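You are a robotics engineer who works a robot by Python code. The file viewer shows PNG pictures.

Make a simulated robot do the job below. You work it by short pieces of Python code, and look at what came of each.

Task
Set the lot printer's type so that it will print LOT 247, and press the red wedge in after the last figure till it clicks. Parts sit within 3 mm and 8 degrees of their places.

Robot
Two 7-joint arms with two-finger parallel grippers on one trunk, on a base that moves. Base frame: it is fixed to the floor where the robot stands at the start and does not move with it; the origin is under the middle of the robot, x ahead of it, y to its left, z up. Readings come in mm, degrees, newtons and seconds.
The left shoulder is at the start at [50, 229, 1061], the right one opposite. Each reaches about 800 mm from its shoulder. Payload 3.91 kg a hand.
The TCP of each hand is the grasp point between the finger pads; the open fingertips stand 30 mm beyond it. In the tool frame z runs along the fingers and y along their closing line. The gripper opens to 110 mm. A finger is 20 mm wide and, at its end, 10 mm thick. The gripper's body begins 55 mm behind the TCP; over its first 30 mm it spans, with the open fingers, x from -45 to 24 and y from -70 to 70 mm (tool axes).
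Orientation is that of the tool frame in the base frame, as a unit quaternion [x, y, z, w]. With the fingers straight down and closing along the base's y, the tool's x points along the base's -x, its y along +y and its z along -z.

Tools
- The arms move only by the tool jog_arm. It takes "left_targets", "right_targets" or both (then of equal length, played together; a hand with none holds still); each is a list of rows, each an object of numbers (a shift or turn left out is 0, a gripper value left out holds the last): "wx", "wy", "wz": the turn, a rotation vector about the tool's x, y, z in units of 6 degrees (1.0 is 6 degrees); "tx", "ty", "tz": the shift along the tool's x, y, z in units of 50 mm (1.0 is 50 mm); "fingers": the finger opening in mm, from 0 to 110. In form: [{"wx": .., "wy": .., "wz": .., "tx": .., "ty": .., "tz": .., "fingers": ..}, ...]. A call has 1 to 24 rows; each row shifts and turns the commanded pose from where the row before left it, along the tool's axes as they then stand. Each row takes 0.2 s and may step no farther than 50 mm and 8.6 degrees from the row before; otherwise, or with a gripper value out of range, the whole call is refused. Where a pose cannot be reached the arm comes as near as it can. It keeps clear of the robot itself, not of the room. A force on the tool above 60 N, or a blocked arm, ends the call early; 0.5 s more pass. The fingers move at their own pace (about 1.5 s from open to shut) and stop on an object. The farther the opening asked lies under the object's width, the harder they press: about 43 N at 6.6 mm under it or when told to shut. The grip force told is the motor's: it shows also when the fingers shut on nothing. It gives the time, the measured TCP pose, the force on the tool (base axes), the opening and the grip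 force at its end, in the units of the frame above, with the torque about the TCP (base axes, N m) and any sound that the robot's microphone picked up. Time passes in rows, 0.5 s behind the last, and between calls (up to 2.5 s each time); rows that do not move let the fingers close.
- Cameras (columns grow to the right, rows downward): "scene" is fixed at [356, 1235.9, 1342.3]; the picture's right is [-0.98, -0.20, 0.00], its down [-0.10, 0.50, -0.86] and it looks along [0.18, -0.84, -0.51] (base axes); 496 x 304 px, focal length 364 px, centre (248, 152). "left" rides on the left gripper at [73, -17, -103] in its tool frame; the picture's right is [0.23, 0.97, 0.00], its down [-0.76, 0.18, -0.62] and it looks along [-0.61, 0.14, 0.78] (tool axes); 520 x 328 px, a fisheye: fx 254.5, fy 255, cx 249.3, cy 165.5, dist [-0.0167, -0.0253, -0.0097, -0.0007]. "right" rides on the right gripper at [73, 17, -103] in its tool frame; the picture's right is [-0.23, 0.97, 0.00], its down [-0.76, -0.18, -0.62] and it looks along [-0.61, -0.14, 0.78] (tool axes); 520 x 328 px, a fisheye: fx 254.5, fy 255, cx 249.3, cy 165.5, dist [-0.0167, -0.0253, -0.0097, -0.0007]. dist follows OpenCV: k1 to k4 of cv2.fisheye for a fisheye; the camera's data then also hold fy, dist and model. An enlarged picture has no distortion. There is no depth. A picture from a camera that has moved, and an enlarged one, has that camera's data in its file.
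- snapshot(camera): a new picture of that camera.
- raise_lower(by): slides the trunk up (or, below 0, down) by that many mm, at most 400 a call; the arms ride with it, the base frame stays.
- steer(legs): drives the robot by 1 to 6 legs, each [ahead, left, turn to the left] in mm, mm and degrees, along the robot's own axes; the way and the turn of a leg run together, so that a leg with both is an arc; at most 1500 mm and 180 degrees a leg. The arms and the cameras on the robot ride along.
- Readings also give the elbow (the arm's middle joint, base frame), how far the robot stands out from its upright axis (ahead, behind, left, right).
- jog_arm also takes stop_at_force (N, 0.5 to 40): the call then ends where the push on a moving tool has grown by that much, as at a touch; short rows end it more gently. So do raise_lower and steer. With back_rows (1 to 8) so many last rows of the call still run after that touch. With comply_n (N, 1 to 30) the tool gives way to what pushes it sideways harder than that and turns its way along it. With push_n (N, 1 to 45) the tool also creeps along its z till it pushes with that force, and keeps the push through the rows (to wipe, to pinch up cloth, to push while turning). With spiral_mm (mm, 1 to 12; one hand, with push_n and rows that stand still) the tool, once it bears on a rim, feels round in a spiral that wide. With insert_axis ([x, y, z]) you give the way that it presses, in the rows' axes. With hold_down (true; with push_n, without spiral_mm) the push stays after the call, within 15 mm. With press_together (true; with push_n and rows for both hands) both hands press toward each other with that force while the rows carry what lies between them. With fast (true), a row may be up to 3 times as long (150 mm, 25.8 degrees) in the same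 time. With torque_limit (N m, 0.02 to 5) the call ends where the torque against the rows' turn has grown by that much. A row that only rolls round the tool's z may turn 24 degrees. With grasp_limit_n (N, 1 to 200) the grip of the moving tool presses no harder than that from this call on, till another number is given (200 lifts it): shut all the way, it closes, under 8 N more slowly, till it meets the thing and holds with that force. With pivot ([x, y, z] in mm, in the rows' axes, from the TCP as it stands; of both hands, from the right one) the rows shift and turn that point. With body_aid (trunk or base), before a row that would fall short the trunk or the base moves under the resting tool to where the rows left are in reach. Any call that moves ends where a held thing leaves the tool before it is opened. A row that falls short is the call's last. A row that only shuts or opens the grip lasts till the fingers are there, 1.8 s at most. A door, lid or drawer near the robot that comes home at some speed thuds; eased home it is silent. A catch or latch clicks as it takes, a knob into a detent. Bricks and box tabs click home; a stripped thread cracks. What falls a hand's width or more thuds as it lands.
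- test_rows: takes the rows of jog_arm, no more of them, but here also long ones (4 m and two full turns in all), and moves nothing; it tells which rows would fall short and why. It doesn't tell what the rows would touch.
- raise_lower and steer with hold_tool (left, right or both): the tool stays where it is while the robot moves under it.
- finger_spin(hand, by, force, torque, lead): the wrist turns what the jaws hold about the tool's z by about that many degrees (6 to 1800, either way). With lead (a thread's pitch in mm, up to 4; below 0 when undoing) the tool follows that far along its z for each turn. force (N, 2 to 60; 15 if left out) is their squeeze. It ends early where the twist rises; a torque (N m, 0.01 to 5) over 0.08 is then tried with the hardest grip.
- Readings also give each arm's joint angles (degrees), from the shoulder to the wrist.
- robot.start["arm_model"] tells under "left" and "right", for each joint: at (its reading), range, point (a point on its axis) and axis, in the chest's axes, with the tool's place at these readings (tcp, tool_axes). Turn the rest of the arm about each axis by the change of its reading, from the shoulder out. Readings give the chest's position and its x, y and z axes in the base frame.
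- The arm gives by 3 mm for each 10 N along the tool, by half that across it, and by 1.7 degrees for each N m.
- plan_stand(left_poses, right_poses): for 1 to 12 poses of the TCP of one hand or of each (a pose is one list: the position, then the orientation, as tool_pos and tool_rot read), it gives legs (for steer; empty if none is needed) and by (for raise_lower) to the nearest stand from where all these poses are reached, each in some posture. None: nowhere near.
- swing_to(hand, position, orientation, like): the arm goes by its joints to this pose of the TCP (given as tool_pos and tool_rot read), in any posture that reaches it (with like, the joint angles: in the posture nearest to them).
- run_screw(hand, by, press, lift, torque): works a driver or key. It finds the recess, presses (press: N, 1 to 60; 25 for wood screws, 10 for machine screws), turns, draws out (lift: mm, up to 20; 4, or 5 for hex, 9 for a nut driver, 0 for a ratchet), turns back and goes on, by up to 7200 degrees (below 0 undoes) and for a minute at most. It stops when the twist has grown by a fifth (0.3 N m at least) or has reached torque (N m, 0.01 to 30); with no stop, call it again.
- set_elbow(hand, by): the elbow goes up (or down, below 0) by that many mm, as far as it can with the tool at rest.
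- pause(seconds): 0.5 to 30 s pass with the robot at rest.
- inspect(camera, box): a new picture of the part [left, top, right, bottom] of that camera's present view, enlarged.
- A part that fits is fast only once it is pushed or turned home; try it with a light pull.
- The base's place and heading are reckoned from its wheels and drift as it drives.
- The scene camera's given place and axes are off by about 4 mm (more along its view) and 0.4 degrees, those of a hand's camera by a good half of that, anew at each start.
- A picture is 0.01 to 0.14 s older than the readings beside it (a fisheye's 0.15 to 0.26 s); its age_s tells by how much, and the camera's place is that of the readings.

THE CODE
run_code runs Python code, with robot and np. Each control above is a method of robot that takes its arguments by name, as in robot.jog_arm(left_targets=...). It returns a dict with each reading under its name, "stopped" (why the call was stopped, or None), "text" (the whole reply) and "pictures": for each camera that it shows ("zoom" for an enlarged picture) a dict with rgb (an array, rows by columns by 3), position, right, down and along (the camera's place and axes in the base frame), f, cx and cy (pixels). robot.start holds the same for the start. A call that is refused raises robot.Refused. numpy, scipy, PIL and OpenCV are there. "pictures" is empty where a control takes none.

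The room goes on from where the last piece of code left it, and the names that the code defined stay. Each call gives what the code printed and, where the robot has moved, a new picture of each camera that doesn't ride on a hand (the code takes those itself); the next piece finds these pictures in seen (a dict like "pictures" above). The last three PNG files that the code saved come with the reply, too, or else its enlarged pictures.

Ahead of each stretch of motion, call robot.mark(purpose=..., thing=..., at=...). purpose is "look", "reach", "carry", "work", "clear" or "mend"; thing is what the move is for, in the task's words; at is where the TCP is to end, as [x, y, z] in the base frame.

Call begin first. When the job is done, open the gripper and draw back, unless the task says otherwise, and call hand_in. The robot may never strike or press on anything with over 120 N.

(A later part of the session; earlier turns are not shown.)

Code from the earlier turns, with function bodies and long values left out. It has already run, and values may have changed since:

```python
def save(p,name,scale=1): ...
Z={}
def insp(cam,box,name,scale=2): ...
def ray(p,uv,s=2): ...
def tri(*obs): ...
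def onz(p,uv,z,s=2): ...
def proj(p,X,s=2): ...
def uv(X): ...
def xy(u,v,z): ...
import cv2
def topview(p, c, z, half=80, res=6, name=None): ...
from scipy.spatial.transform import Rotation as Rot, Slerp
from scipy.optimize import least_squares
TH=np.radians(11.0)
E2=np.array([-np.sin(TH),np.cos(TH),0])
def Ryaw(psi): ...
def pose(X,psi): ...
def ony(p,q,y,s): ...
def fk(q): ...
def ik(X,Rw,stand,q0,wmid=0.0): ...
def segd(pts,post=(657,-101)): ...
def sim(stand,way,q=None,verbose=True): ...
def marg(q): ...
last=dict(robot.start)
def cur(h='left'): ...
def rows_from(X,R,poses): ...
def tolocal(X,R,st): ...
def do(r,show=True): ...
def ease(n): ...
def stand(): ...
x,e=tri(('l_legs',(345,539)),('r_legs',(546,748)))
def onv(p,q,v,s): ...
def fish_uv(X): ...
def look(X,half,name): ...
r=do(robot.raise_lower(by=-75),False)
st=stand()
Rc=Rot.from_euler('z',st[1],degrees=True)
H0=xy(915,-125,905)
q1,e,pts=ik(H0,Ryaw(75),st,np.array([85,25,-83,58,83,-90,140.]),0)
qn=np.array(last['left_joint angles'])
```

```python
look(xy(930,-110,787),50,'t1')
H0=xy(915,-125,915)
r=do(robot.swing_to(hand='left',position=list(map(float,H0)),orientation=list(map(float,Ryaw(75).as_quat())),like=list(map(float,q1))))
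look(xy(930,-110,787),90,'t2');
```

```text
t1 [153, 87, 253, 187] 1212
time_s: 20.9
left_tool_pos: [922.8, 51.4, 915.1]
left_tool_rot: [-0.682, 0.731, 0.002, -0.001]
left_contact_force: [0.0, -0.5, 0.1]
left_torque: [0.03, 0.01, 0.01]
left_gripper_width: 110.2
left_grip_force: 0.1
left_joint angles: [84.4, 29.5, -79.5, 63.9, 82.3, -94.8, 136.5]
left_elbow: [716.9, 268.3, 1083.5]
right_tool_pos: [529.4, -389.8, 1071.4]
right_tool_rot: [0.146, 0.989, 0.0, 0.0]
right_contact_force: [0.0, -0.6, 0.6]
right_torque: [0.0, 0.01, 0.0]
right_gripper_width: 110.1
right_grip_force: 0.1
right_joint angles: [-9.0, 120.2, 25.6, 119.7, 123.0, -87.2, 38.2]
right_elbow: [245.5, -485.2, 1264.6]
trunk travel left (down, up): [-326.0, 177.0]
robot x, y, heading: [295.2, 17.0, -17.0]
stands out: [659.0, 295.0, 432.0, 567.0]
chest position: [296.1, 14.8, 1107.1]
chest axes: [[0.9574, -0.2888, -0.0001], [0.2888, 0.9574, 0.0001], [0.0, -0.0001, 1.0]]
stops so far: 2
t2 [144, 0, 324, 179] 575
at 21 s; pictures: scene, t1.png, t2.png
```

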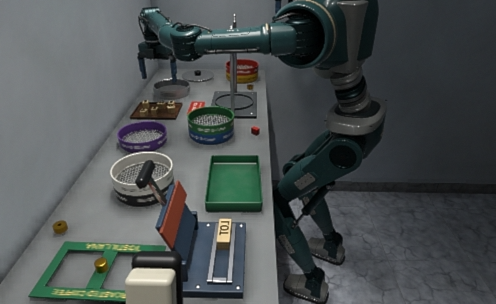

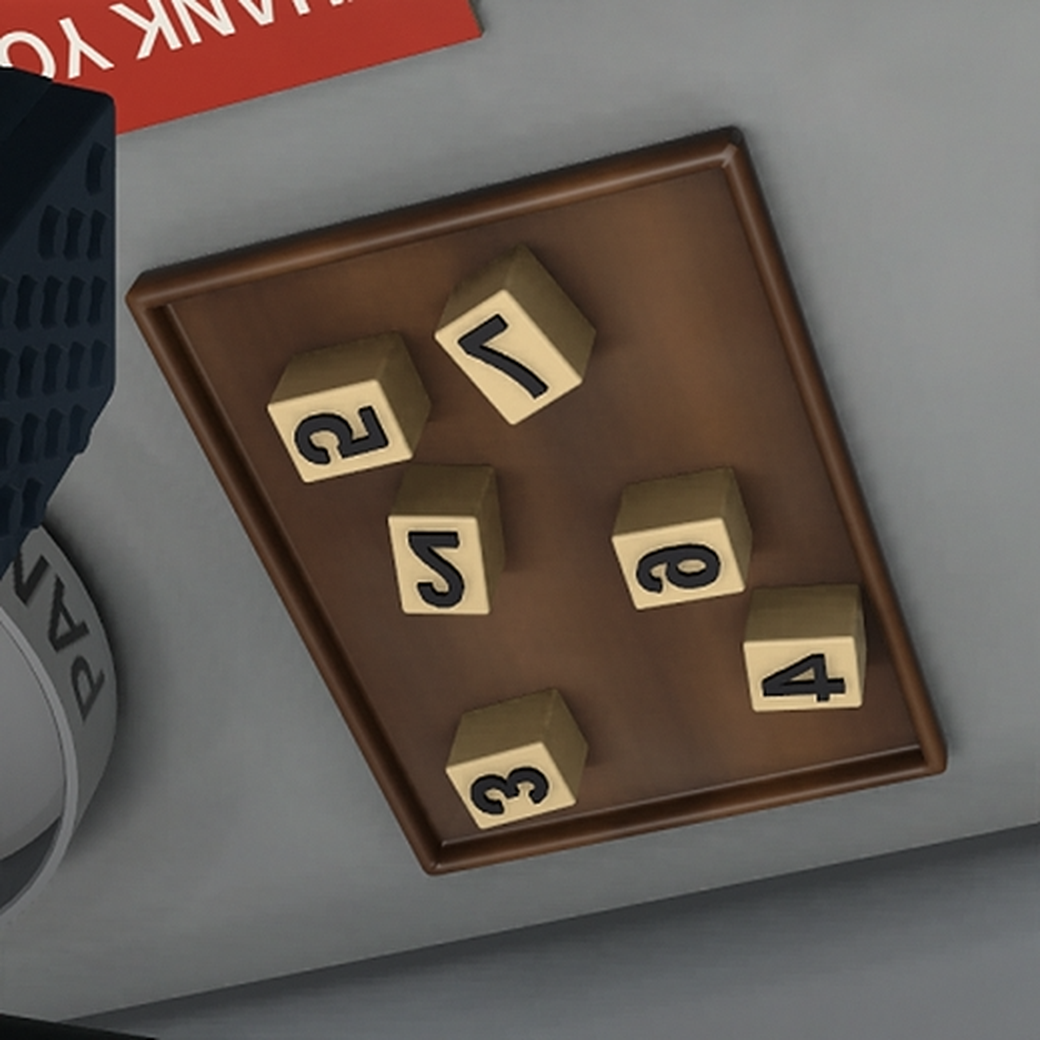

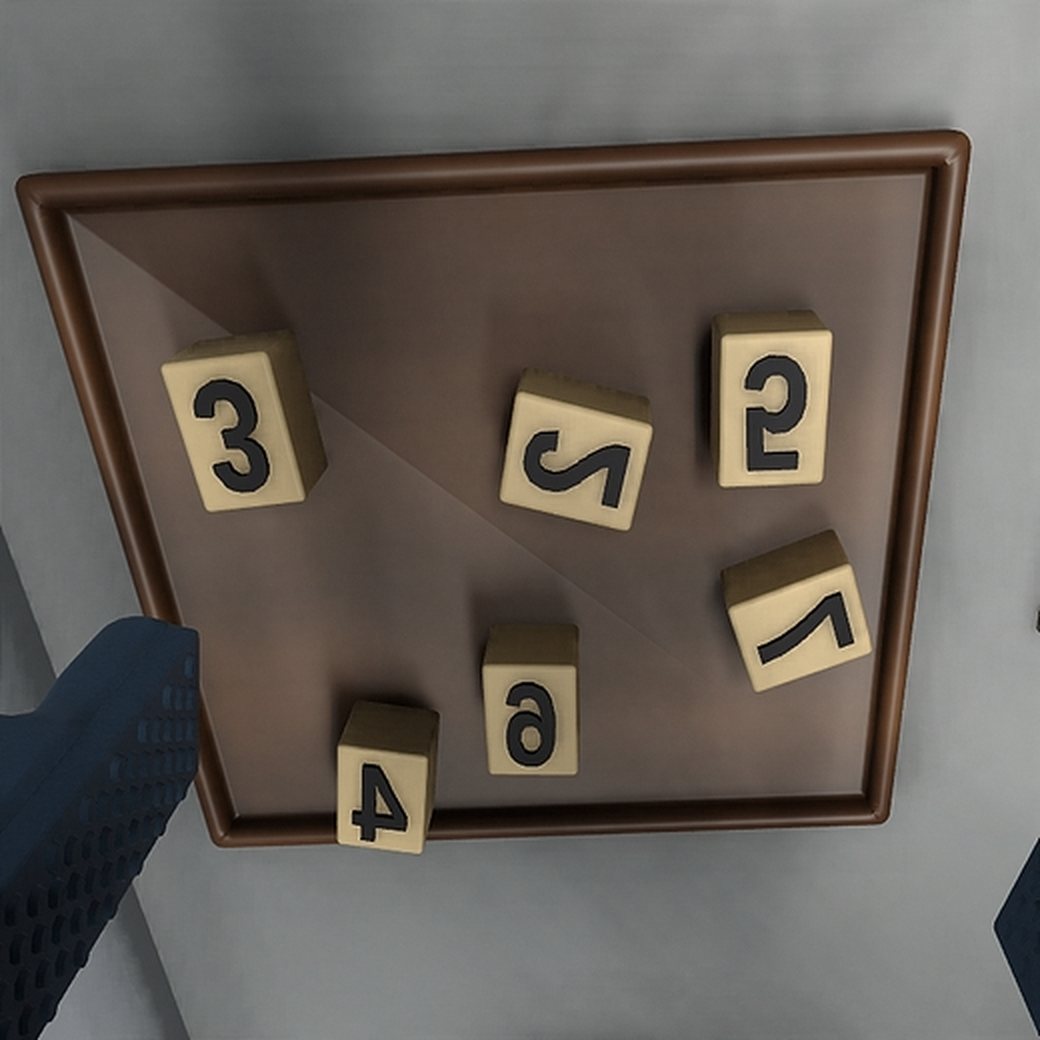

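```python
from scipy.ndimage import map_coordinates, gaussian_filter
def edge_line(g,a,b,w=5,sign=0):
    a=np.array(a,float)/2;b=np.array(b,float)/2;d=(b-a)/np.linalg.norm(b-a);n=np.array([d[1],-d[0]])
    s=np.arange(-w,w+.01,.1);P=[]
    for t in np.linspace(.15,.85,25):
        p=a+(b-a)*t;Q=p+s[:,None]*n
        v=map_coordinates(g,[Q[:,1]-.5,Q[:,0]-.5],order=3,prefilter=False);dv=np.gradient(v)
        k=np.argmax(np.abs(dv) if sign==0 else sign*dv);P.append(Q[k])
    P=np.array(P)
    vx,vy,x0,y0=cv2.fitLine(P.astype(np.float32),cv2.DIST_L1,0,.01,.01).ravel()
    return np.cross([2*x0,2*y0,1.],[2*(x0+vx*50),2*(y0+vy*50),1.])
def quad(name,c,w=3):
    g=gaussian_filter(Z[name]['rgb'][...,0].astype(float),.4);c=np.array(c,float)
    for it in range(2):
        area=sum(c[i-1,0]*c[i,1]-c[i,0]*c[i-1,1] for i in range(4))
        L=[edge_line(g,c[i],c[(i+1)%4],w,-np.sign(area)) for i in range(4)]
        c=np.array([(lambda p:p[:2]/p[2])(np.cross(L[i-1],L[i])) for i in range(4)])
    return c
OB={}
OB['t0']={'2':[(368,514),(461,515),(475,626),(381,625)],'4':[(750,657),(870,651),(878,732),(759,737)],'7':[(421,313),(498,261),(579,364),(504,413)],'5':[(240,391),(360,361),(396,451),(280,478)],'6':[(610,536),(729,516),(752,601),(635,620)],'3':[(426,801),(534,770),(566,842),(461,872)]}
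OB['t1']={'2':[(388,516),(477,517),(490,614),(402,613)],'4':[(743,642),(855,636),(861,707),(753,712)],'7':[(434,335),(508,288),(583,380),(513,424)],'5':[(267,405),(379,378),(414,459),(305,484)],'6':[(612,536),(723,518),(745,592),(637,609)],'3':[(446,769),(545,741),(576,804),(480,830)]}
OB['t2']={'2':[(655,422),(631,532),(499,502),(519,390)],'4':[(430,752),(423,855),(335,845),(338,742)],'7':[(851,563),(873,653),(756,693),(728,605)],'5':[(833,331),(825,485),(720,488),(720,334)],'6':[(578,664),(578,775),(489,774),(482,664)],'3':[(265,350),(306,501),(207,513),(161,364)]}
def rect(P):
    P=np.array(P);c=P.mean(0);e=[P[(i+1)%4]-P[i] for i in range(4)];a=(e[0]-e[2])/2;b=(e[1]-e[3])/2
    if np.linalg.norm(a)<np.linalg.norm(b): a,b=b,a
    return np.r_[c,np.linalg.norm(a),np.linalg.norm(b),(np.degrees(np.arctan2(a[1],a[0]))+45)%180-45,(np.degrees(np.arctan2(b[1],b[0]))+135)%180-45]
for n in OB:
    for k in OB[n]: OB[n][k]=quad(n,OB[n][k])
for k in '247563':
    T=[tri(*[(n,OB[n][k][i]) for n in ('t1','t2')]) for i in range(4)]
    print(k,rect([uv(t[0]) for t in T]),T[0][1],rect([uv(onz('t2',q,787)) for q in OB['t2'][k]]))
X,R=cur()
look(X+R.apply([0,-58,25]),30,'fa');look(X+R.apply([0,58,25]),30,'fb');
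for n,s in (('fa',-1),('fb',1)): print(n,proj(n,X+R.apply([[10,55*s,30],[-10,55*s,30],[10,65*s,30]])))
```

```text
2 [ 922.1 -140.   786.5   25.9   19.8  -15.2  -14.7] [2.0, 2.0] [ 920.6 -141.3  787.    25.9   19.9  -14.8  -14.7]
4 [970.3 -68.8 787.7  25.7  19.7  79.5  79. ] [1.9, 1.9] [968.8 -69.6 787.   25.9  19.8  79.5  79.9]
7 [ 877.1 -105.6  786.8   25.8   19.9   19.    19. ] [2.3, 2.3] [ 875.4 -107.3  787.    25.8   19.9   19.3   19.5]
5 [ 884.9 -147.7  786.5   25.9   19.8   90.5   90.2] [2.1, 2.1] [ 883.4 -149.2  787.    25.9   19.8   90.9   90.6]
6 [934.7 -87.2 787.1  25.8  19.7  87.6  87.1] [2.0, 2.0] [933.  -88.4 787.   25.9  19.7  87.8  87.4]
3 [ 985.2 -147.4  786.6   26.    19.8   94.4   94.1] [1.5, 1.5] [ 983.7 -148.3  787.    25.9   19.8   94.4   94.5]
fa [122, 81, 182, 141] 1701
fb [307, 118, 367, 178] 1874
fa [[626.9 322. ]
 [630.6 751.5]
 [369.2 266.1]]
fb [[434.1 286.9]
 [234.2 670.9]
 [658.4 335.6]]
at 21 s; pictures: fa.png, fb.png
```

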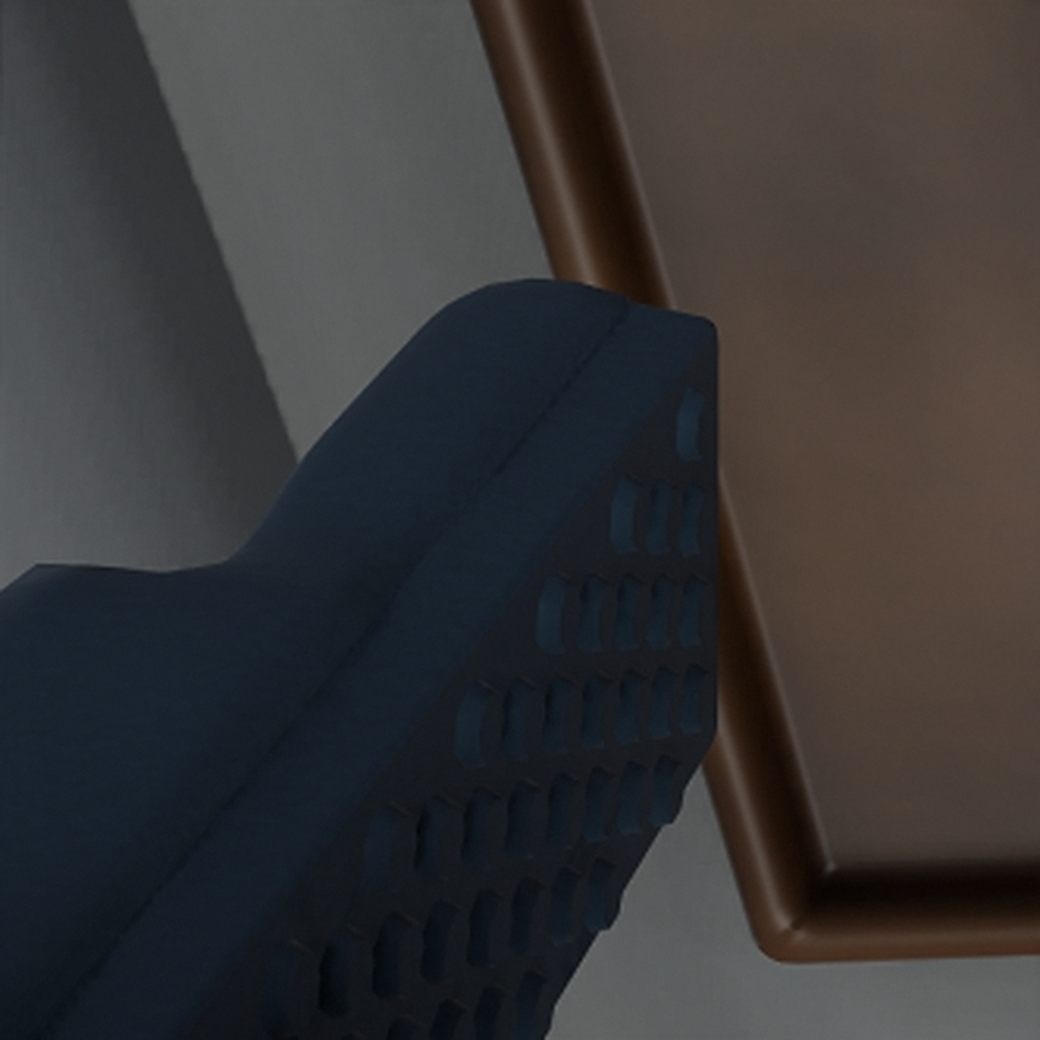

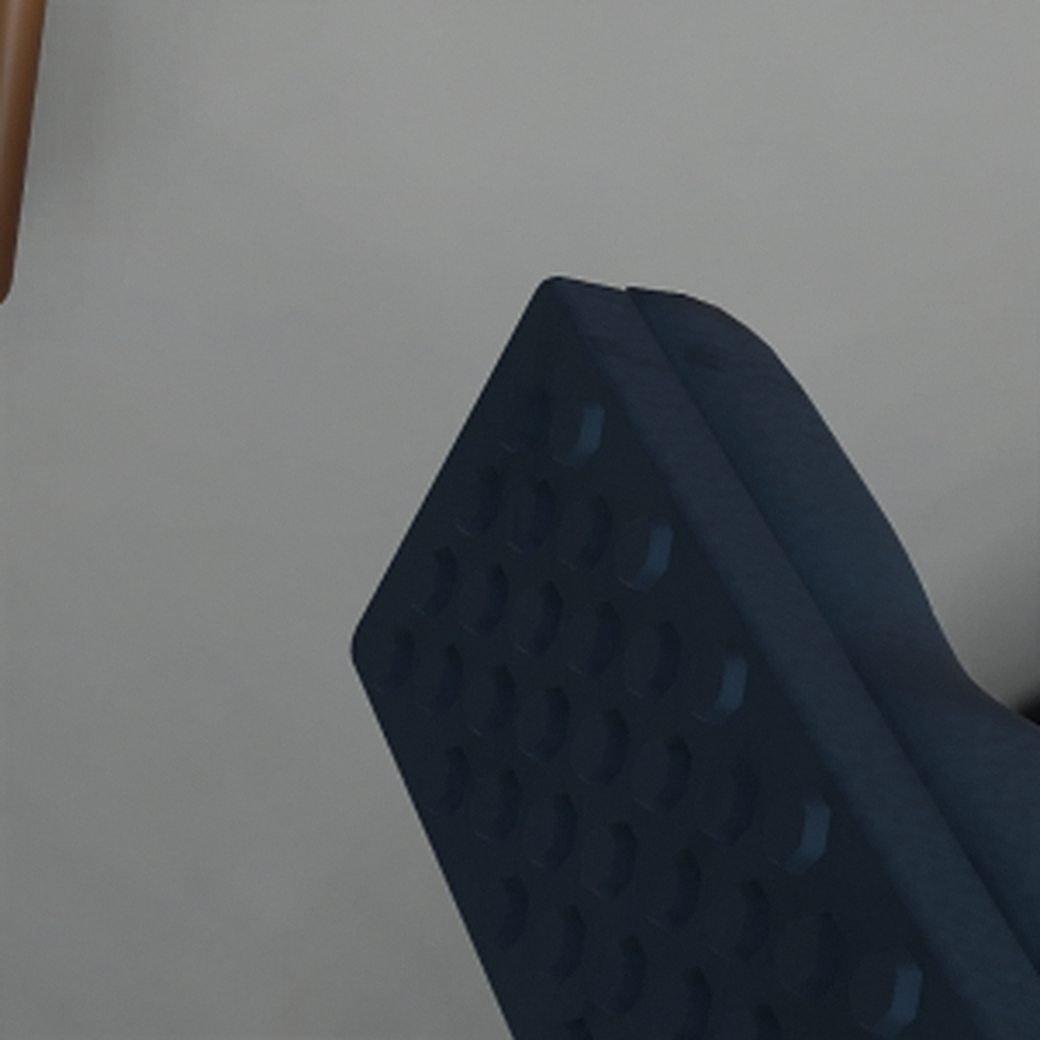

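```python
CT=np.array([73,-17,-103.])
def camR(p): return np.stack([p['right'],p['down'],p['along']],1)
for n in ('t0','t1','t2'):
    X,R=Z[n]['tool'];print(n,np.round(R.inv().apply(Z[n]['position']-X),2),np.round(R.as_matrix().T@camR(Z[n]),4).tolist())
RAW={}
def raw(n):
    if n not in RAW or RAW[n][2] is not Z[n]: RAW[n]=(np.array(Z[n]['position'],float),camR(Z[n]).copy(),Z[n])
    return RAW[n][:2]
def corr(n,c,e=np.zeros(6)):
    P,M=raw(n);X,R=Z[n]['tool'];p=dict(Z[n]);Re=Rot.from_rotvec(np.radians(e[3:]))
    p['position']=X+Re.apply(P+R.apply(c[:3])-X)+e[:3];M=(Re*Rot.from_rotvec(R.apply(np.radians(c[3:6])))).as_matrix()@M
    p['right'],p['down'],p['along']=M.T;return p
FO=[('fa',(718,318),(10,-55.1,30)),('fa',(716,745),(-10,-55.1,30)),('fb',(548,270),(10,55.1,30)),('fb',(348,648),(-10,55.1,30))]
def bundle():
    global CAL,PTS,ERR
    ns=list(OB);ks=sorted({k for n in ns for k in OB[n] if sum(k in OB[m] for m in ns)>1})
    P0=np.array([[tri(*[(n,OB[n][k][i]) for n in ns if k in OB[n]])[0] for i in range(4)] for k in ks])
    def f(x):
        c=x[:6];dz=x[6];E=x[7:7+6*len(ns)].reshape(-1,6);P=x[7+6*len(ns):].reshape(-1,4,3)
        r=[c[:3]/2.5,c[3:]/.25,[dz/.5],(E[:,:3]/.4).ravel(),(E[:,3:]/.07).ravel()]
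        for j,n in enumerate(ns):
            p=corr(n,c,E[j])
            for k in OB[n]:
                if k in ks: r.append(((proj(p,P[ks.index(k)])-OB[n][k])/.8).ravel())
        for n,q,t in FO:
            X,R=Z[n]['tool'];r.append((proj(corr(n,c),X+R.apply(np.array(t)+[0,0,dz]))-q)/(Z[n]['f']*2/160*.25))
        return np.concatenate(r)
    s=least_squares(f,np.r_[np.zeros(7+6*len(ns)),P0.ravel()],loss='soft_l1')
    CAL=s.x[:6];ERR=dict(zip(ns,s.x[7:7+6*len(ns)].reshape(-1,6)));PTS=dict(zip(ks,s.x[7+6*len(ns):].reshape(-1,4,3)))
    print('cal',np.round(s.x[:7],2).tolist(),'rms',np.sqrt(np.mean(s.fun**2)),'finger',s.fun[-2*len(FO):])
    for n in ns: print(' ',n,np.round(ERR[n],2).tolist())
    for k in ks: print(' ',k,rect([uv(p) for p in PTS[k]]))
bundle()
```

```text
t0 [  74.6  -18.4 -103.2] [[0.2287, -0.7613, -0.6067], [0.9736, 0.1783, 0.1432], [-0.0009, -0.6234, 0.7818]]
t1 [  74.   -18.7 -104.5] [[0.2284, -0.7626, -0.6051], [0.9735, 0.1783, 0.1429], [-0.0011, -0.6216, 0.7832]]
t2 [  74.3  -14.6 -103. ] [[0.2301, -0.7619, -0.6055], [0.9732, 0.1809, 0.1422], [0.0013, -0.622, 0.783]]
cal [-1.6, -4.67, 0.69, -0.37, -0.06, 0.13, -0.03] rms 0.6919554149629108 finger [ 0.2 -0.9  0.1  0.3  0.  -0.1 -1.4  1.4]
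  t0 [-0.19, 0.06, 0.08, -0.01, 0.01, 0.05]
  t1 [0.26, 0.12, -0.24, 0.03, -0.0, 0.07]
  t2 [-0.04, -0.19, 0.13, 0.02, 0.0, -0.55]
  2 [ 924.  -140.8  787.3   25.8   19.7  -15.6  -15.3]
  3 [ 986.5 -148.7  787.7   25.7   19.6   93.8   93.7]
  4 [972.7 -70.6 788.5  25.5  19.6  78.8  78.5]
  5 [ 886.8 -148.2  787.    25.8   19.7   90.1   89.7]
  6 [937.  -88.5 788.   25.6  19.7  87.1  86.6]
  7 [ 879.4 -106.3  787.5   25.7   19.8   18.3   18.6]
at 21 s; pictures: none, as the robot has not moved
```

```python
MT=Rot.from_matrix(np.array([[0.2285,-0.762,-0.606],[0.9735,0.179,0.142],[0,-0.6225,0.7826]]))
def toolest(n):
    P,M=raw(n);X,R=Z[n]['tool'];R2=Rot.from_matrix(M)*MT.inv();Rm=Rot.concatenate([R,R2]).mean()
    return (X+P-Rm.apply(CT))/2,Rm
def corr(n,c=None,e=np.zeros(6),tool=None):
    c=CAL if c is None else c
    X,R=tool if tool is not None else (Z[n]['tool'] if n[0]=='f' else Z[n].setdefault('te',None) or toolest(n))
    if tool is None and n[0]!='f': Z[n]['te']=(X,R)
    R=Rot.from_rotvec(np.radians(e[3:]))*R;X=X+e[:3];p=dict(Z[n])
    p['position']=X+R.apply(CT+c[:3]);M=(R*Rot.from_rotvec(np.radians(c[3:6]))*MT).as_matrix()
    p['right'],p['down'],p['along']=M.T;return p
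bundle()
def fitrect(n,c,L=25.8,W=19.8,tool=None):
    p=corr(n,tool=tool)
    r=rect([uv(onz(p,q,787)) for q in c]);s=(L+W)/(r[3]+r[4]);z=p['position'][2]-(p['position'][2]-787)*s
    return rect([uv(onz(p,q,z)) for q in c])
for k in '247563': print(k,fitrect('t2',OB['t2'][k]))
c2=PTS['2'].mean(0);print('5 corners in grasp frame',Ryaw(74.6).inv().apply(PTS['5']-c2))
```

```text
cal [0.06, -1.04, 0.74, 0.02, -0.16, 0.31, -0.03] rms 0.5773085950752016 finger [-0.  -0.6  0.4  0.4  0.4 -0.6 -0.9  1.1]
  t0 [-0.15, 0.1, 0.06, -0.0, 0.01, 0.04]
  t1 [0.1, -0.13, -0.11, -0.01, 0.0, 0.03]
  t2 [0.04, 0.03, 0.05, 0.02, 0.01, -0.47]
  2 [ 923.3 -141.1  788.1   25.7   19.7  -15.8  -15.4]
  3 [ 985.6 -149.1  788.8   25.7   19.6   93.5   93.6]
  4 [972.  -71.  789.1  25.5  19.5  78.7  78.3]
  5 [ 886.2 -148.4  787.8   25.7   19.7   89.9   89.6]
  6 [936.4 -88.9 788.5  25.7  19.6  86.9  86.5]
  7 [ 879.  -106.5  787.9   25.7   19.8   18.3   18.4]
2 [ 923.4 -140.9  787.4   25.8   19.8  -15.1  -15. ]
4 [972.  -69.6 787.2  25.9  19.7  79.2  79.6]
7 [ 878.6 -106.5  787.    25.7   19.9   19.    19.1]
5 [ 886.2 -148.4  786.7   25.9   19.7   90.5   90.2]
6 [936.1 -88.  787.   25.9  19.7  87.4  87. ]
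3 [ 986.2 -148.2  787.2   25.8   19.8   93.9   94.2]
5 corners in grasp frame [[31.9 40.   0.6]
 [ 7.  46.7  0.4]
 [ 2.  27.7  0.1]
 [26.8 20.9  0.4]]
at 21 s; pictures: none, as the robot has not moved
```

```python
from scipy.interpolate import CubicSpline, PchipInterpolator
CMD=[H0.copy(),Ryaw(75)]
def psi_of(R): x=R.apply([-1,0,0]); return (np.degrees(np.arctan2(x[1],x[0])-TH)+180)%360-180
def brief(r):
    X,R=cur();extra=[l for l in r['text'].split('\n') if not l.startswith(('time_s','left_','right_','trunk travel','robot x','stands','chest','stops so'))]
    print('t',last['time_s'],'pos',uv(X),'psi %.1f'%psi_of(R),'tilt',np.degrees(uv(R.apply([0,0,1]))[:2]),'cmd',uv(CMD[0]),'F',uv(np.array(last.get('left_mean force') if 'left_mean force' in r else last['left_contact_force'])),'w',last['left_gripper_width'],last['left_grip_force'],'q',last['left_joint angles'],'chest',last['chest position'][2],extra)
def play(poses,**kw):
    r=do(robot.jog_arm(left_targets=rows_from(CMD[0],CMD[1],poses),**kw),False)
    if r['stopped']: CMD[:]=cur()
    else: CMD[:]=[np.array(poses[-1][0],float),poses[-1][1]]
    brief(r);return r
def line(X1,R1,n,f=None,lin=False):
    X,R=CMD;sl=Slerp([0,1],Rot.concatenate([R,R1]))
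    return [(X+(np.asarray(X1)-X)*s,sl(min(s,1.)),f) for s in (np.arange(1,n+1)/n if lin else ease(n))]
I0=(np.zeros(3),Rot.identity())
def intool(n,q,axis,val):
    o,d=ray(corr(n,tool=I0),q);return o+d*(val-o[axis])/d[axis]
for q in [(530,280),(450,302),(380,370),(300,465),(235,560)]: print(intool('fa',q,0,10),intool('fa',q,0,8))
G2=xy(923.4,-140.9,807)+Ryaw(75).apply([-2,-1.2,0])
robot.mark(purpose='reach',thing='figure 2',at=list(map(float,G2)))
play(line(G2+[0,0,17],Ryaw(75),7,31))
look(xy(915,-141,787),45,'t3');
print({k:proj(corr('t3'),PTS[k]).round().tolist() for k in '256473'})
```

```text
[ 10.  -62.3  29.6] [  8.  -63.7  33.7]
[ 10.  -64.2  26.2] [  8.  -65.7  30.3]
[ 10.  -64.5  19.5] [  8.  -65.9  23.3]
[ 10.  -64.3  11.2] [  8.  -65.8  14.8]
[ 10.  -63.7   3.9] [  8.  -65.2   7.3]
t 22.7 pos [ 926.3 -140.   823. ] psi 75.3 tilt [-0.3  0.2] cmd [ 925.1 -139.3  824. ] F [0.5 0.3 0. ] w 31.2 0.1 q [76.2, 23.7, -80.5, 53.1, 77.7, -85.8, 131.7] chest 1107.1 ["left joints allow a turn about the tool's z of: [300.0, -40.0]"]
t3 [222, 72, 312, 162] 1366
{'2': [[654.0, 473.0], [551.0, 771.0], [124.0, 684.0], [195.0, 369.0]], '5': [[1290.0, 197.0], [1202.0, 639.0], [860.0, 651.0], [905.0, 209.0]], '6': [[353.0, 1130.0], [341.0, 1408.0], [66.0, 1406.0], [51.0, 1125.0]], '4': [[-129.0, 1362.0], [-150.0, 1602.0], [-414.0, 1577.0], [-412.0, 1333.0]], '7': [[1266.0, 860.0], [1309.0, 1098.0], [921.0, 1203.0], [853.0, 981.0]], '3': [[-662.0, 247.0], [-520.0, 679.0], [-853.0, 711.0], [-1032.0, 285.0]]}
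at 23 s; pictures: scene, t3.png
```

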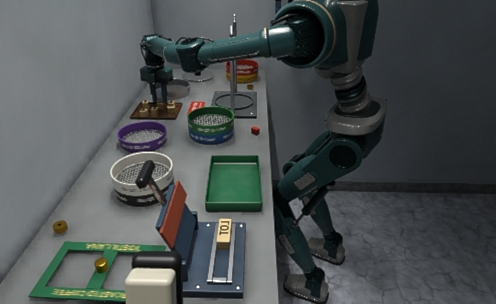

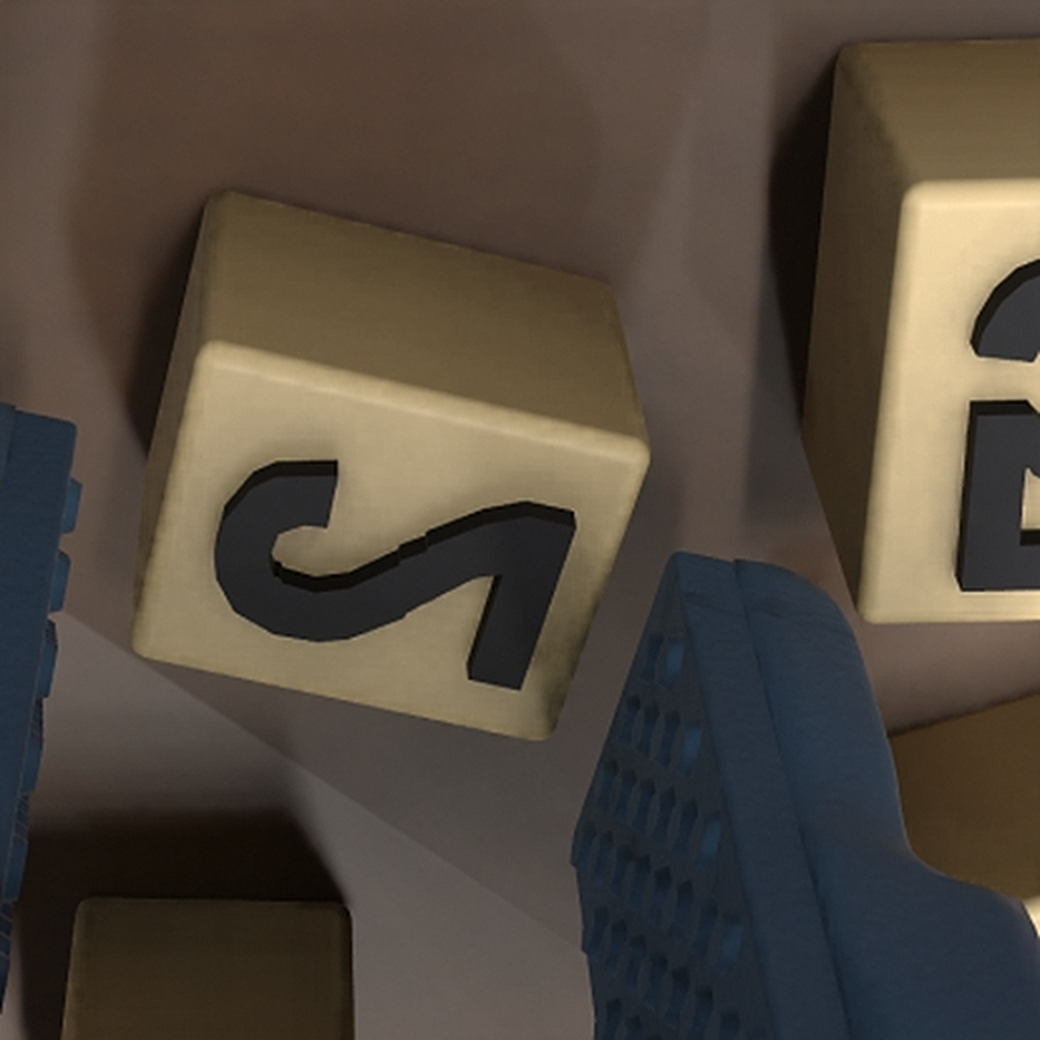

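```python
def toolrect(n,c,L=25.8,W=19.8):
    r=rect([intool(n,q,2,36) for q in c]);s=(L+W)/(r[3]+r[4]);zc=CT[2]+CAL[2];z=zc+(36-zc)*s
    return rect([intool(n,q,2,z) for q in c])
c=quad('t3',[(654,437),(548,745),(130,655),(200,337)],4);print(c)
print(toolrect('t3',c), fitrect('t3',c))
print([intool('t3',q,2,30) for q in [(76,422),(675,550),(571,852)]])
print([intool('t3',q,2,37) for q in [(858,623),(903,182)]])
print('bottom',[intool('t3',q,0,12.5) for q in [(213,187),(610,282)]])
```

```text
[[661.8 444.3]
 [535.3 741. ]
 [128.7 653.8]
 [200.9 337.5]]
[ 2.   2.2 38.1 25.5 20.1 90.9 92.6] [ 923.2 -141.3  785.    25.5   20.1  -15.9  -17.4]
[array([  9.7, -16.3,  30. ]), array([ 9.7, 16.3, 30. ]), array([-10.3,  16.4,  30. ])]
[array([ 4.2, 29.8, 37. ]), array([29.1, 23.2, 37. ])]
bottom [array([ 12.5, -10.5,  59.4]), array([12.5, 14.3, 58.4])]
at 23 s; pictures: none, as the robot has not moved
```

```python
T=CMD[0]+CMD[1].apply([0,1.2,17])
r=play(line(T,CMD[1],3,lin=True),stop_at_force=5)
if not r['stopped']:
    play([(CMD[0],CMD[1],0)],grasp_limit_n=25)
look(CMD[0]+CMD[1].apply([0,0,28]),50,'h2');
```

```text
t 23.8 pos [ 924.7 -138.4  807. ] psi 75.3 tilt [-0.3  0.1] cmd [ 923.9 -139.   807. ] F [-0.9  0.2  0.9] w 31.2 0.0 q [74.7, 23.4, -80.6, 52.5, 77.1, -84.3, 131.6] chest 1107.1 ["left joints allow a turn about the tool's z of: [300.0, -40.0]"]
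t 24.4 pos [ 924.7 -138.4  807.1] psi 75.3 tilt [-0.3  0.1] cmd [ 923.9 -139.   807. ] F [-0.1  0.  -0.1] w 24.8 24.3 q [74.7, 23.4, -80.6, 52.5, 77.0, -84.3, 131.6] chest 1107.1 ["left joints allow a turn about the tool's z of: [300.0, -40.0]"]
h2 [200, 75, 300, 175] 1246
at 24 s; pictures: scene, h2.png
```

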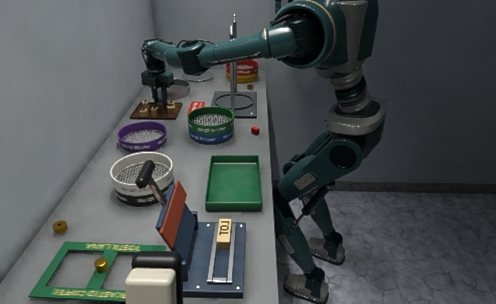

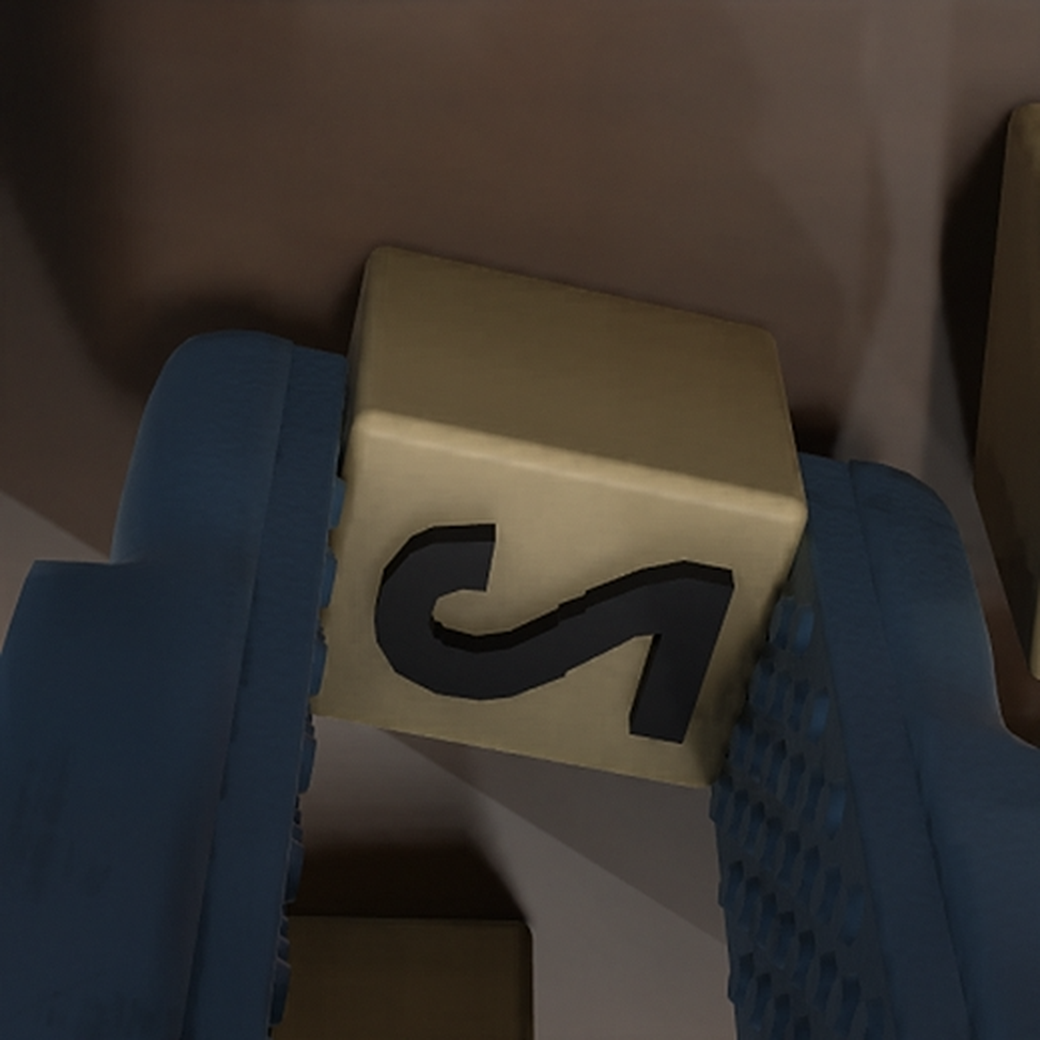

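```python
def path(way,n,f=None):
    # way: list of (u,v,z,psi) after the commanded pose
    W=np.array([np.r_[uv(CMD[0]),psi_of(CMD[1])]]+[np.array(w,float) for w in way])
    d=np.r_[0,np.cumsum(np.maximum(np.linalg.norm(np.diff(W[:,:3],axis=0),axis=1),np.abs(np.diff(W[:,3]))*50/8.6))]
    S=PchipInterpolator(d,W);k=np.arange(n)+.5;v=np.minimum(1,np.minimum(k,n-k)/2.5);s=np.cumsum(v)/v.sum()*d[-1]
    P=[(xy(*w[:3]),Ryaw(w[3]),f) for w in S(s)]
    rs=rows_from(*CMD,P);print('max step',max(50*np.linalg.norm([r['tx'],r['ty'],r['tz']]) for r in rs),max(6*abs(r['wz']) for r in rs))
    return P
def ok(P):
    t=robot.test_rows(left_targets=rows_from(*CMD,P))['text'];print(t);return t.startswith('every row')
P=path([(922,-135,860,75),(890,20,900,78),(810,220,905,82),(700,380,905,87),(630,510,895,90),(622,605,875,90)],22)
if ok(P):
    robot.mark(purpose='carry',thing='figure 2',at=list(map(float,xy(628,622,822))))
    play(P)
    look(xy(628,615,790),105,'p0')
```

```text
max step 54.74218647268342 1.2173873780433913
every row is in reach
Traceback (most recent call last):
  File "code25", line 15, in <module>
    play(P)
    ~~~~^^^
  File "code22", line 9, in play
    r=do(robot.jog_arm(left_targets=rows_from(CMD[0],CMD[1],poses),**kw),False)
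         ~~~~~~~~~~~~~^^^^^^^^^^^^^^^^^^^^^^^^^^^^^^^^^^^^^^^^^^^^^^^^^^
Refused: row 5 steps farther than a row can; nothing moved
at 24 s; pictures: scene
```

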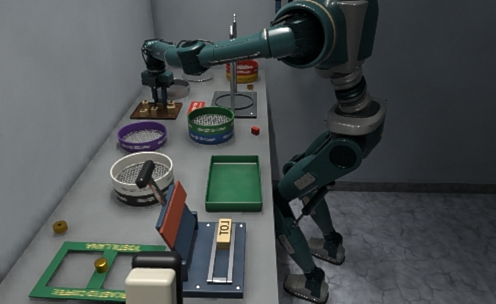

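```python
def path(way,n=None,f=None):
    W=np.array([np.r_[uv(CMD[0]),psi_of(CMD[1])]]+[np.array(w,float) for w in way])
    def dist(W): return np.r_[0,np.cumsum(np.maximum(np.linalg.norm(np.diff(W[:,:3],axis=0),axis=1),np.abs(np.diff(W[:,3]))*50/8.6))]
    d=dist(W);S=PchipInterpolator(d,W);g=np.linspace(0,d[-1],2000);D=dist(S(g))
    if n is None: n=int(min(24,np.ceil(D[-1]/44+2.5)))
    for ramp in (2.5,2,1.5,1,.6):
        k=np.arange(n)+.5;v=np.minimum(1,np.minimum(k,n-k)/ramp)
        if D[-1]*v.max()/v.sum()<49: break
    s=np.interp(np.cumsum(v)/v.sum()*D[-1],D,g)
    P=[(xy(*w[:3]),Ryaw(w[3]),f) for w in S(s)]
    rs=rows_from(*CMD,P);print(n,'rows, max step',max(50*np.linalg.norm([r['tx'],r['ty'],r['tz']]) for r in rs),max(6*abs(r['wz']) for r in rs))
    return P
P=path([(922,-135,860,75),(890,20,900,78),(810,220,905,82),(700,380,905,87),(630,510,895,90),(622,605,875,90)])
if ok(P):
    robot.mark(purpose='carry',thing='figure 2',at=list(map(float,xy(628,622,822))))
    play(P)
    look(xy(628,615,790),105,'p0')
```

```text
23 rows, max step 42.596223205944234 1.1582066822944987
every row is in reach
t 29.4 pos [621.5 603.1 875.8] psi 89.7 tilt [0.3 0.2] cmd [622. 605. 875.] F [0.2 0.2 0.2] w 24.8 24.6 q [82.1, 134.1, -99.2, 77.7, 98.7, -76.5, 59.6] chest 1106.7 ["left joints allow a turn about the tool's z of: [230.0, -110.0]"]
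p0 [133, 0, 343, 206] 482
at 29 s; pictures: scene, p0.png
```

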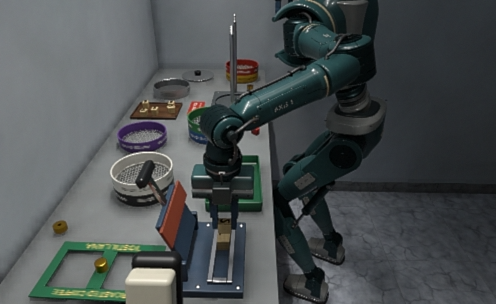

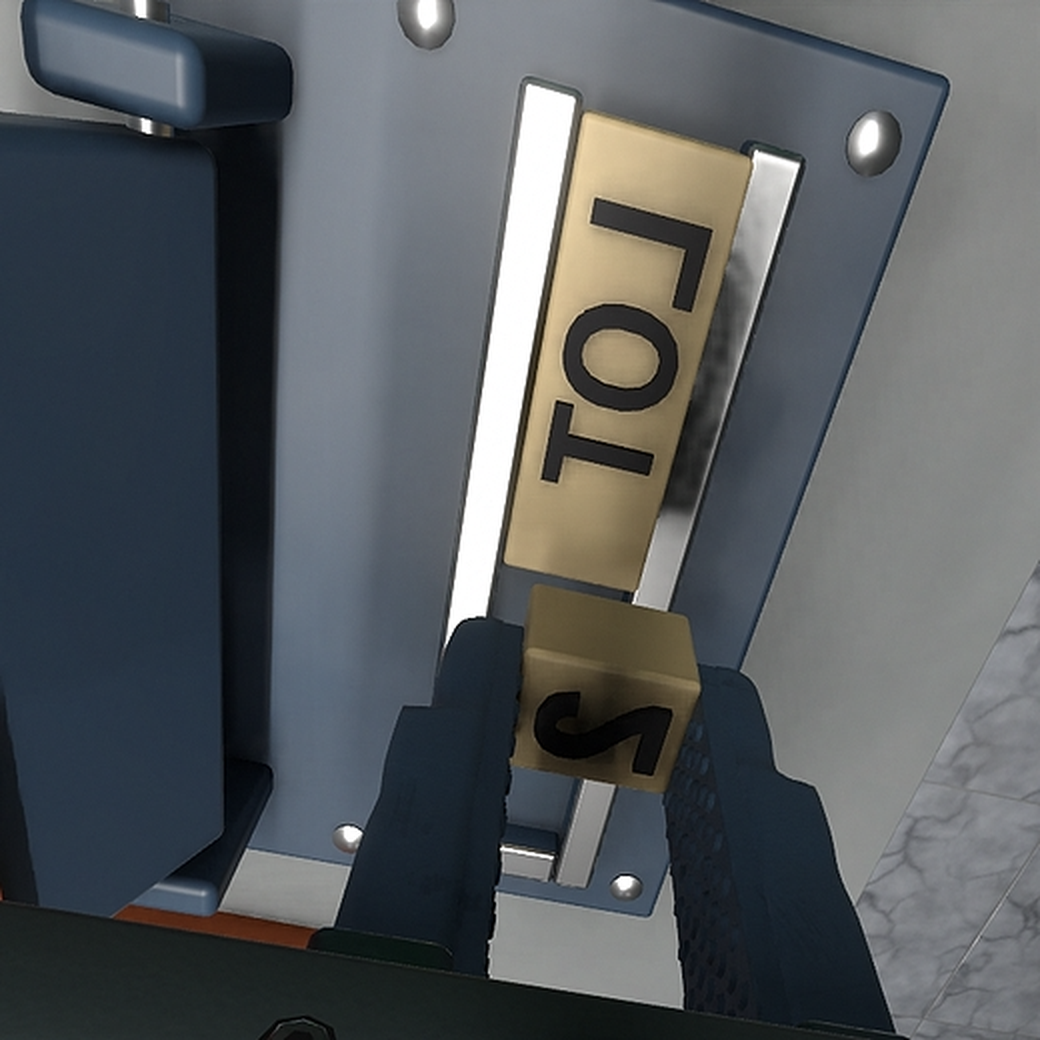

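```python
c=quad('p0',[(582,110),(754,156),(637,592),(503,563)],2.5);print(c)
OB['p0']={'L':c}
p=corr('p0')
for z in (800,802,804): print(rect([uv(onz(p,q,z)) for q in c]))
print([uv(onz(p,q,802)) for q in c])
print('rails',[uv(onz(p,q,788)) for q in [(521,78),(583,90),(487,615),(445,630),(746,143),(805,158),(632,600),(556,883),(590,888)]])
print('stop',[uv(onz(p,q,788)) for q in [(502,845),(556,853),(500,874),(551,881)]],[uv(onz(p,q,777)) for q in [(504,824),(558,833)]])
print('screws',[uv(onz(p,q,778)) for q in [(426,18),(874,143),(626,886),(348,838)]])
look(CMD[0]+CMD[1].apply([0,0,28]),50,'h2b');
```

```text
[[583.5 111. ]
 [753.8 160.1]
 [637.1 593. ]
 [502.9 563.5]]
[626.3 569.1 800.   70.3  26.4  89.9  89.8]
[626.5 568.7 802.   69.5  26.1  89.9  89.8]
[626.6 568.3 804.   68.7  25.8  89.9  89.8]
[array([639.4, 533.9, 802. ]), array([613.5, 534. , 802. ]), array([613.4, 603.5, 802. ]), array([639.6, 603.4, 802. ])]
rails [array([649.7, 532.4, 788. ]), array([640.1, 531.7, 788. ]), array([641.1, 621.1, 788. ]), array([649.4, 626.5, 788. ]), array([613.4, 532.5, 788. ]), array([603.5, 532.3, 788. ]), array([612.1, 611.1, 788. ]), array([612.1, 691. , 788. ]), array([603.1, 690.7, 788. ])]
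stop [array([627.8, 681.7, 788. ]), array([614.1, 681.2, 788. ]), array([626.8, 691.3, 788. ]), array([613.5, 690.6, 788. ])] [array([627.9, 683.4, 777. ]), array([613.5, 683.2, 777. ])]
screws [array([666.2, 528.5, 778. ]), array([591.2, 527.9, 778. ]), array([591.7, 696.3, 778. ]), array([667.3, 696.4, 778. ])]
h2b [197, 78, 297, 178] 1249
at 29 s; pictures: h2b.png
```

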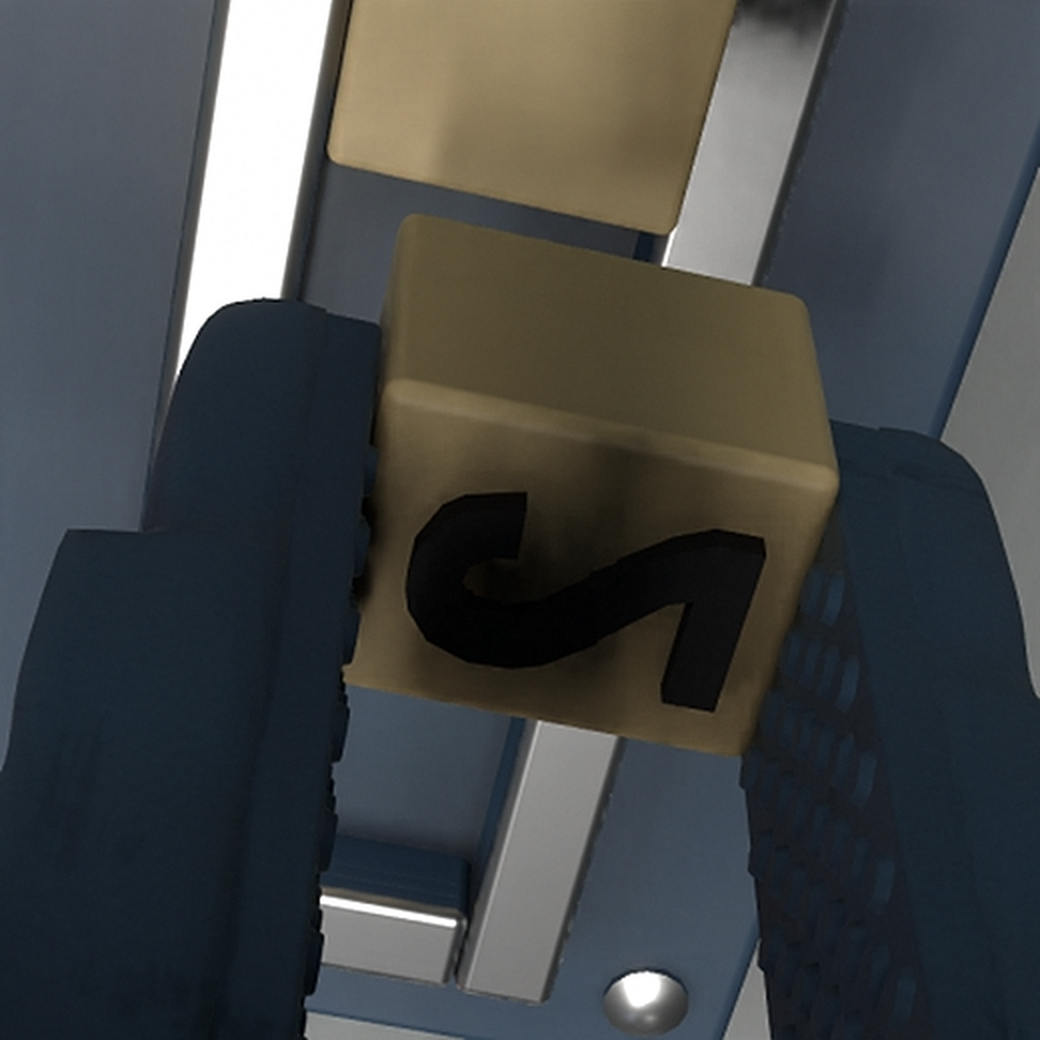

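```python
h=toolrect('h2b',[(385,375),(842,470),(746,757),(338,680)]);print(h)
print('bottom',[intool('h2b',q,0,h[0]+10) for q in [(403,210),(805,296)]])
robot.mark(purpose='carry',thing='figure 2',at=list(map(float,xy(626.8,616.5,822))))
v=603.4+3+10+h[0]+1
play(path([(626.6,v-1,855,90.2),(626.8,v,835,90.2)],5))
look(xy(627,590,800),70,'p1')
print(proj(corr('p1'),[xy(639.4,533.9,802),xy(613.5,534,802),xy(613.4,603.5,802),xy(639.6,603.4,802)]))
```

```text
[ 0.6  0.5 22.2 25.5 20.1 89.9 88.5]
bottom [array([ 10.6, -12.8,  44.4]), array([10.6, 12.9, 44.6])]
5 rows, max step 16.761829248492027 0.10623831367377998
t 30.8 pos [627.5 616.5 833.7] psi 90.3 tilt [0.2 0.1] cmd [626.8 618.  835. ] F [-0.1  0.3  1. ] w 24.8 24.7 q [86.8, 130.3, -106.8, 71.2, 98.4, -72.3, 57.3] chest 1106.7 ["left joints allow a turn about the tool's z of: [230.0, -140.0]"]
p1 [191, 12, 331, 152] 766
[[ 557.3 -277.7]
 [ 929.3 -157.6]
 [ 617.7  774.2]
 [ 346.1  713.5]]
at 31 s; pictures: scene, p1.png
```

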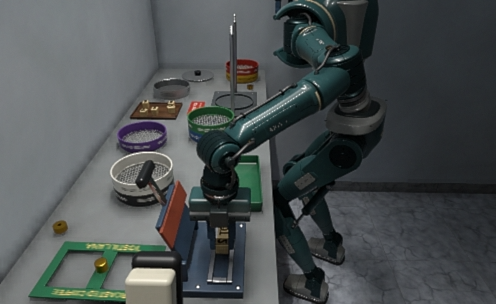

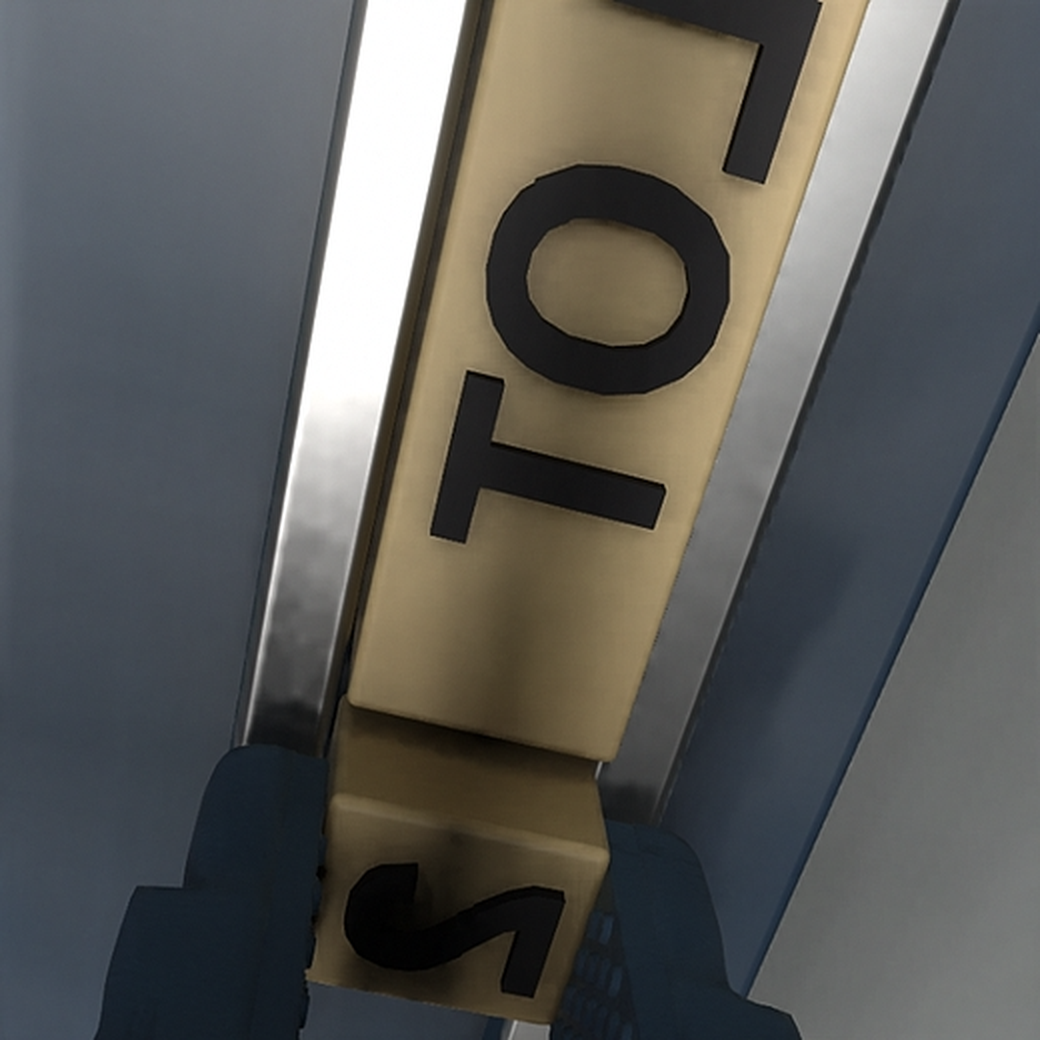

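```python
g=gaussian_filter(Z['p1']['rgb'][...,0].astype(float),.4)
for z in (31,32,33,34):
    print(z,[intool('p1',q,2,z) for q in [(493,0),(348,703),(868,0),(613,764)]])
print('rail',[intool('p1',q,2,46.5) for q in [(352,0),(476,0),(236,735),(328,735),(958,0),(663,815),(502,1030)]])
print(toolrect('p1',[(333,793),(611,850),(552,1025),(304,980)]))
print('T tri',[uv(tri((corr('p0'),a),(corr('p1'),b))[0]) for a,b in [((502.9,563.5),(348,703)),((637.1,593),(613,764))]])
```

```text
31 [array([ 68.5, -12.5,  31. ]), array([ 15.2, -12.5,  31. ]), array([74.3, 13.2, 31. ]), array([14.8, 12.9, 31. ])]
32 [array([ 68.4, -12.5,  32. ]), array([ 14.8, -12.5,  32. ]), array([74.3, 13.4, 32. ]), array([14.4, 13.1, 32. ])]
33 [array([ 68.4, -12.4,  33. ]), array([ 14.3, -12.4,  33. ]), array([74.4, 13.6, 33. ]), array([14. , 13.3, 33. ])]
34 [array([ 68.4, -12.4,  34. ]), array([ 13.9, -12.4,  34. ]), array([74.4, 13.9, 34. ]), array([13.5, 13.6, 34. ])]
rail [array([ 65.5, -22.6,  46.5]), array([ 67.6, -13.2,  46.5]), array([  2.5, -22.5,  46.5]), array([  4.6, -13.2,  46.5]), array([76.1, 23.7, 46.5]), array([ 3.6, 23.5, 46.5]), array([-27.5,  13.7,  46.5])]
[ 0.1  0.7 22.9 25.5 20.1 89.6 88.6]
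T tri [array([639.5, 606.1, 794.6]), array([612. , 607.2, 792.4])]
at 31 s; pictures: none, as the robot has not moved
```

```python
def steps(L,f=None):
    X=CMD[0].copy();P=[]
    for s in L: X=X+CMD[1].apply(s);P.append((X,CMD[1],f))
    return P
r=play(steps([(1,.1,4),(1,0,4),(1,0,2),(.4,0,1),(0,0,1),(0,0,.7),(0,0,.7)]),stop_at_force=4)
look(xy(627,610,800),50,'p2');
```

```text
t 32.5 pos [626.7 614.1 821.8] psi 90.3 tilt [0.2 0.1] cmd [626.7 614.6 821.6] F [-0.3  0.4  1.2] w 24.8 24.3 q [87.9, 130.1, -109.1, 71.2, 98.2, -70.7, 57.6] chest 1106.8 ["left joints allow a turn about the tool's z of: [230.0, -140.0]"]
p2 [200, 75, 300, 175] 1246
at 32 s; pictures: scene, p2.png
```

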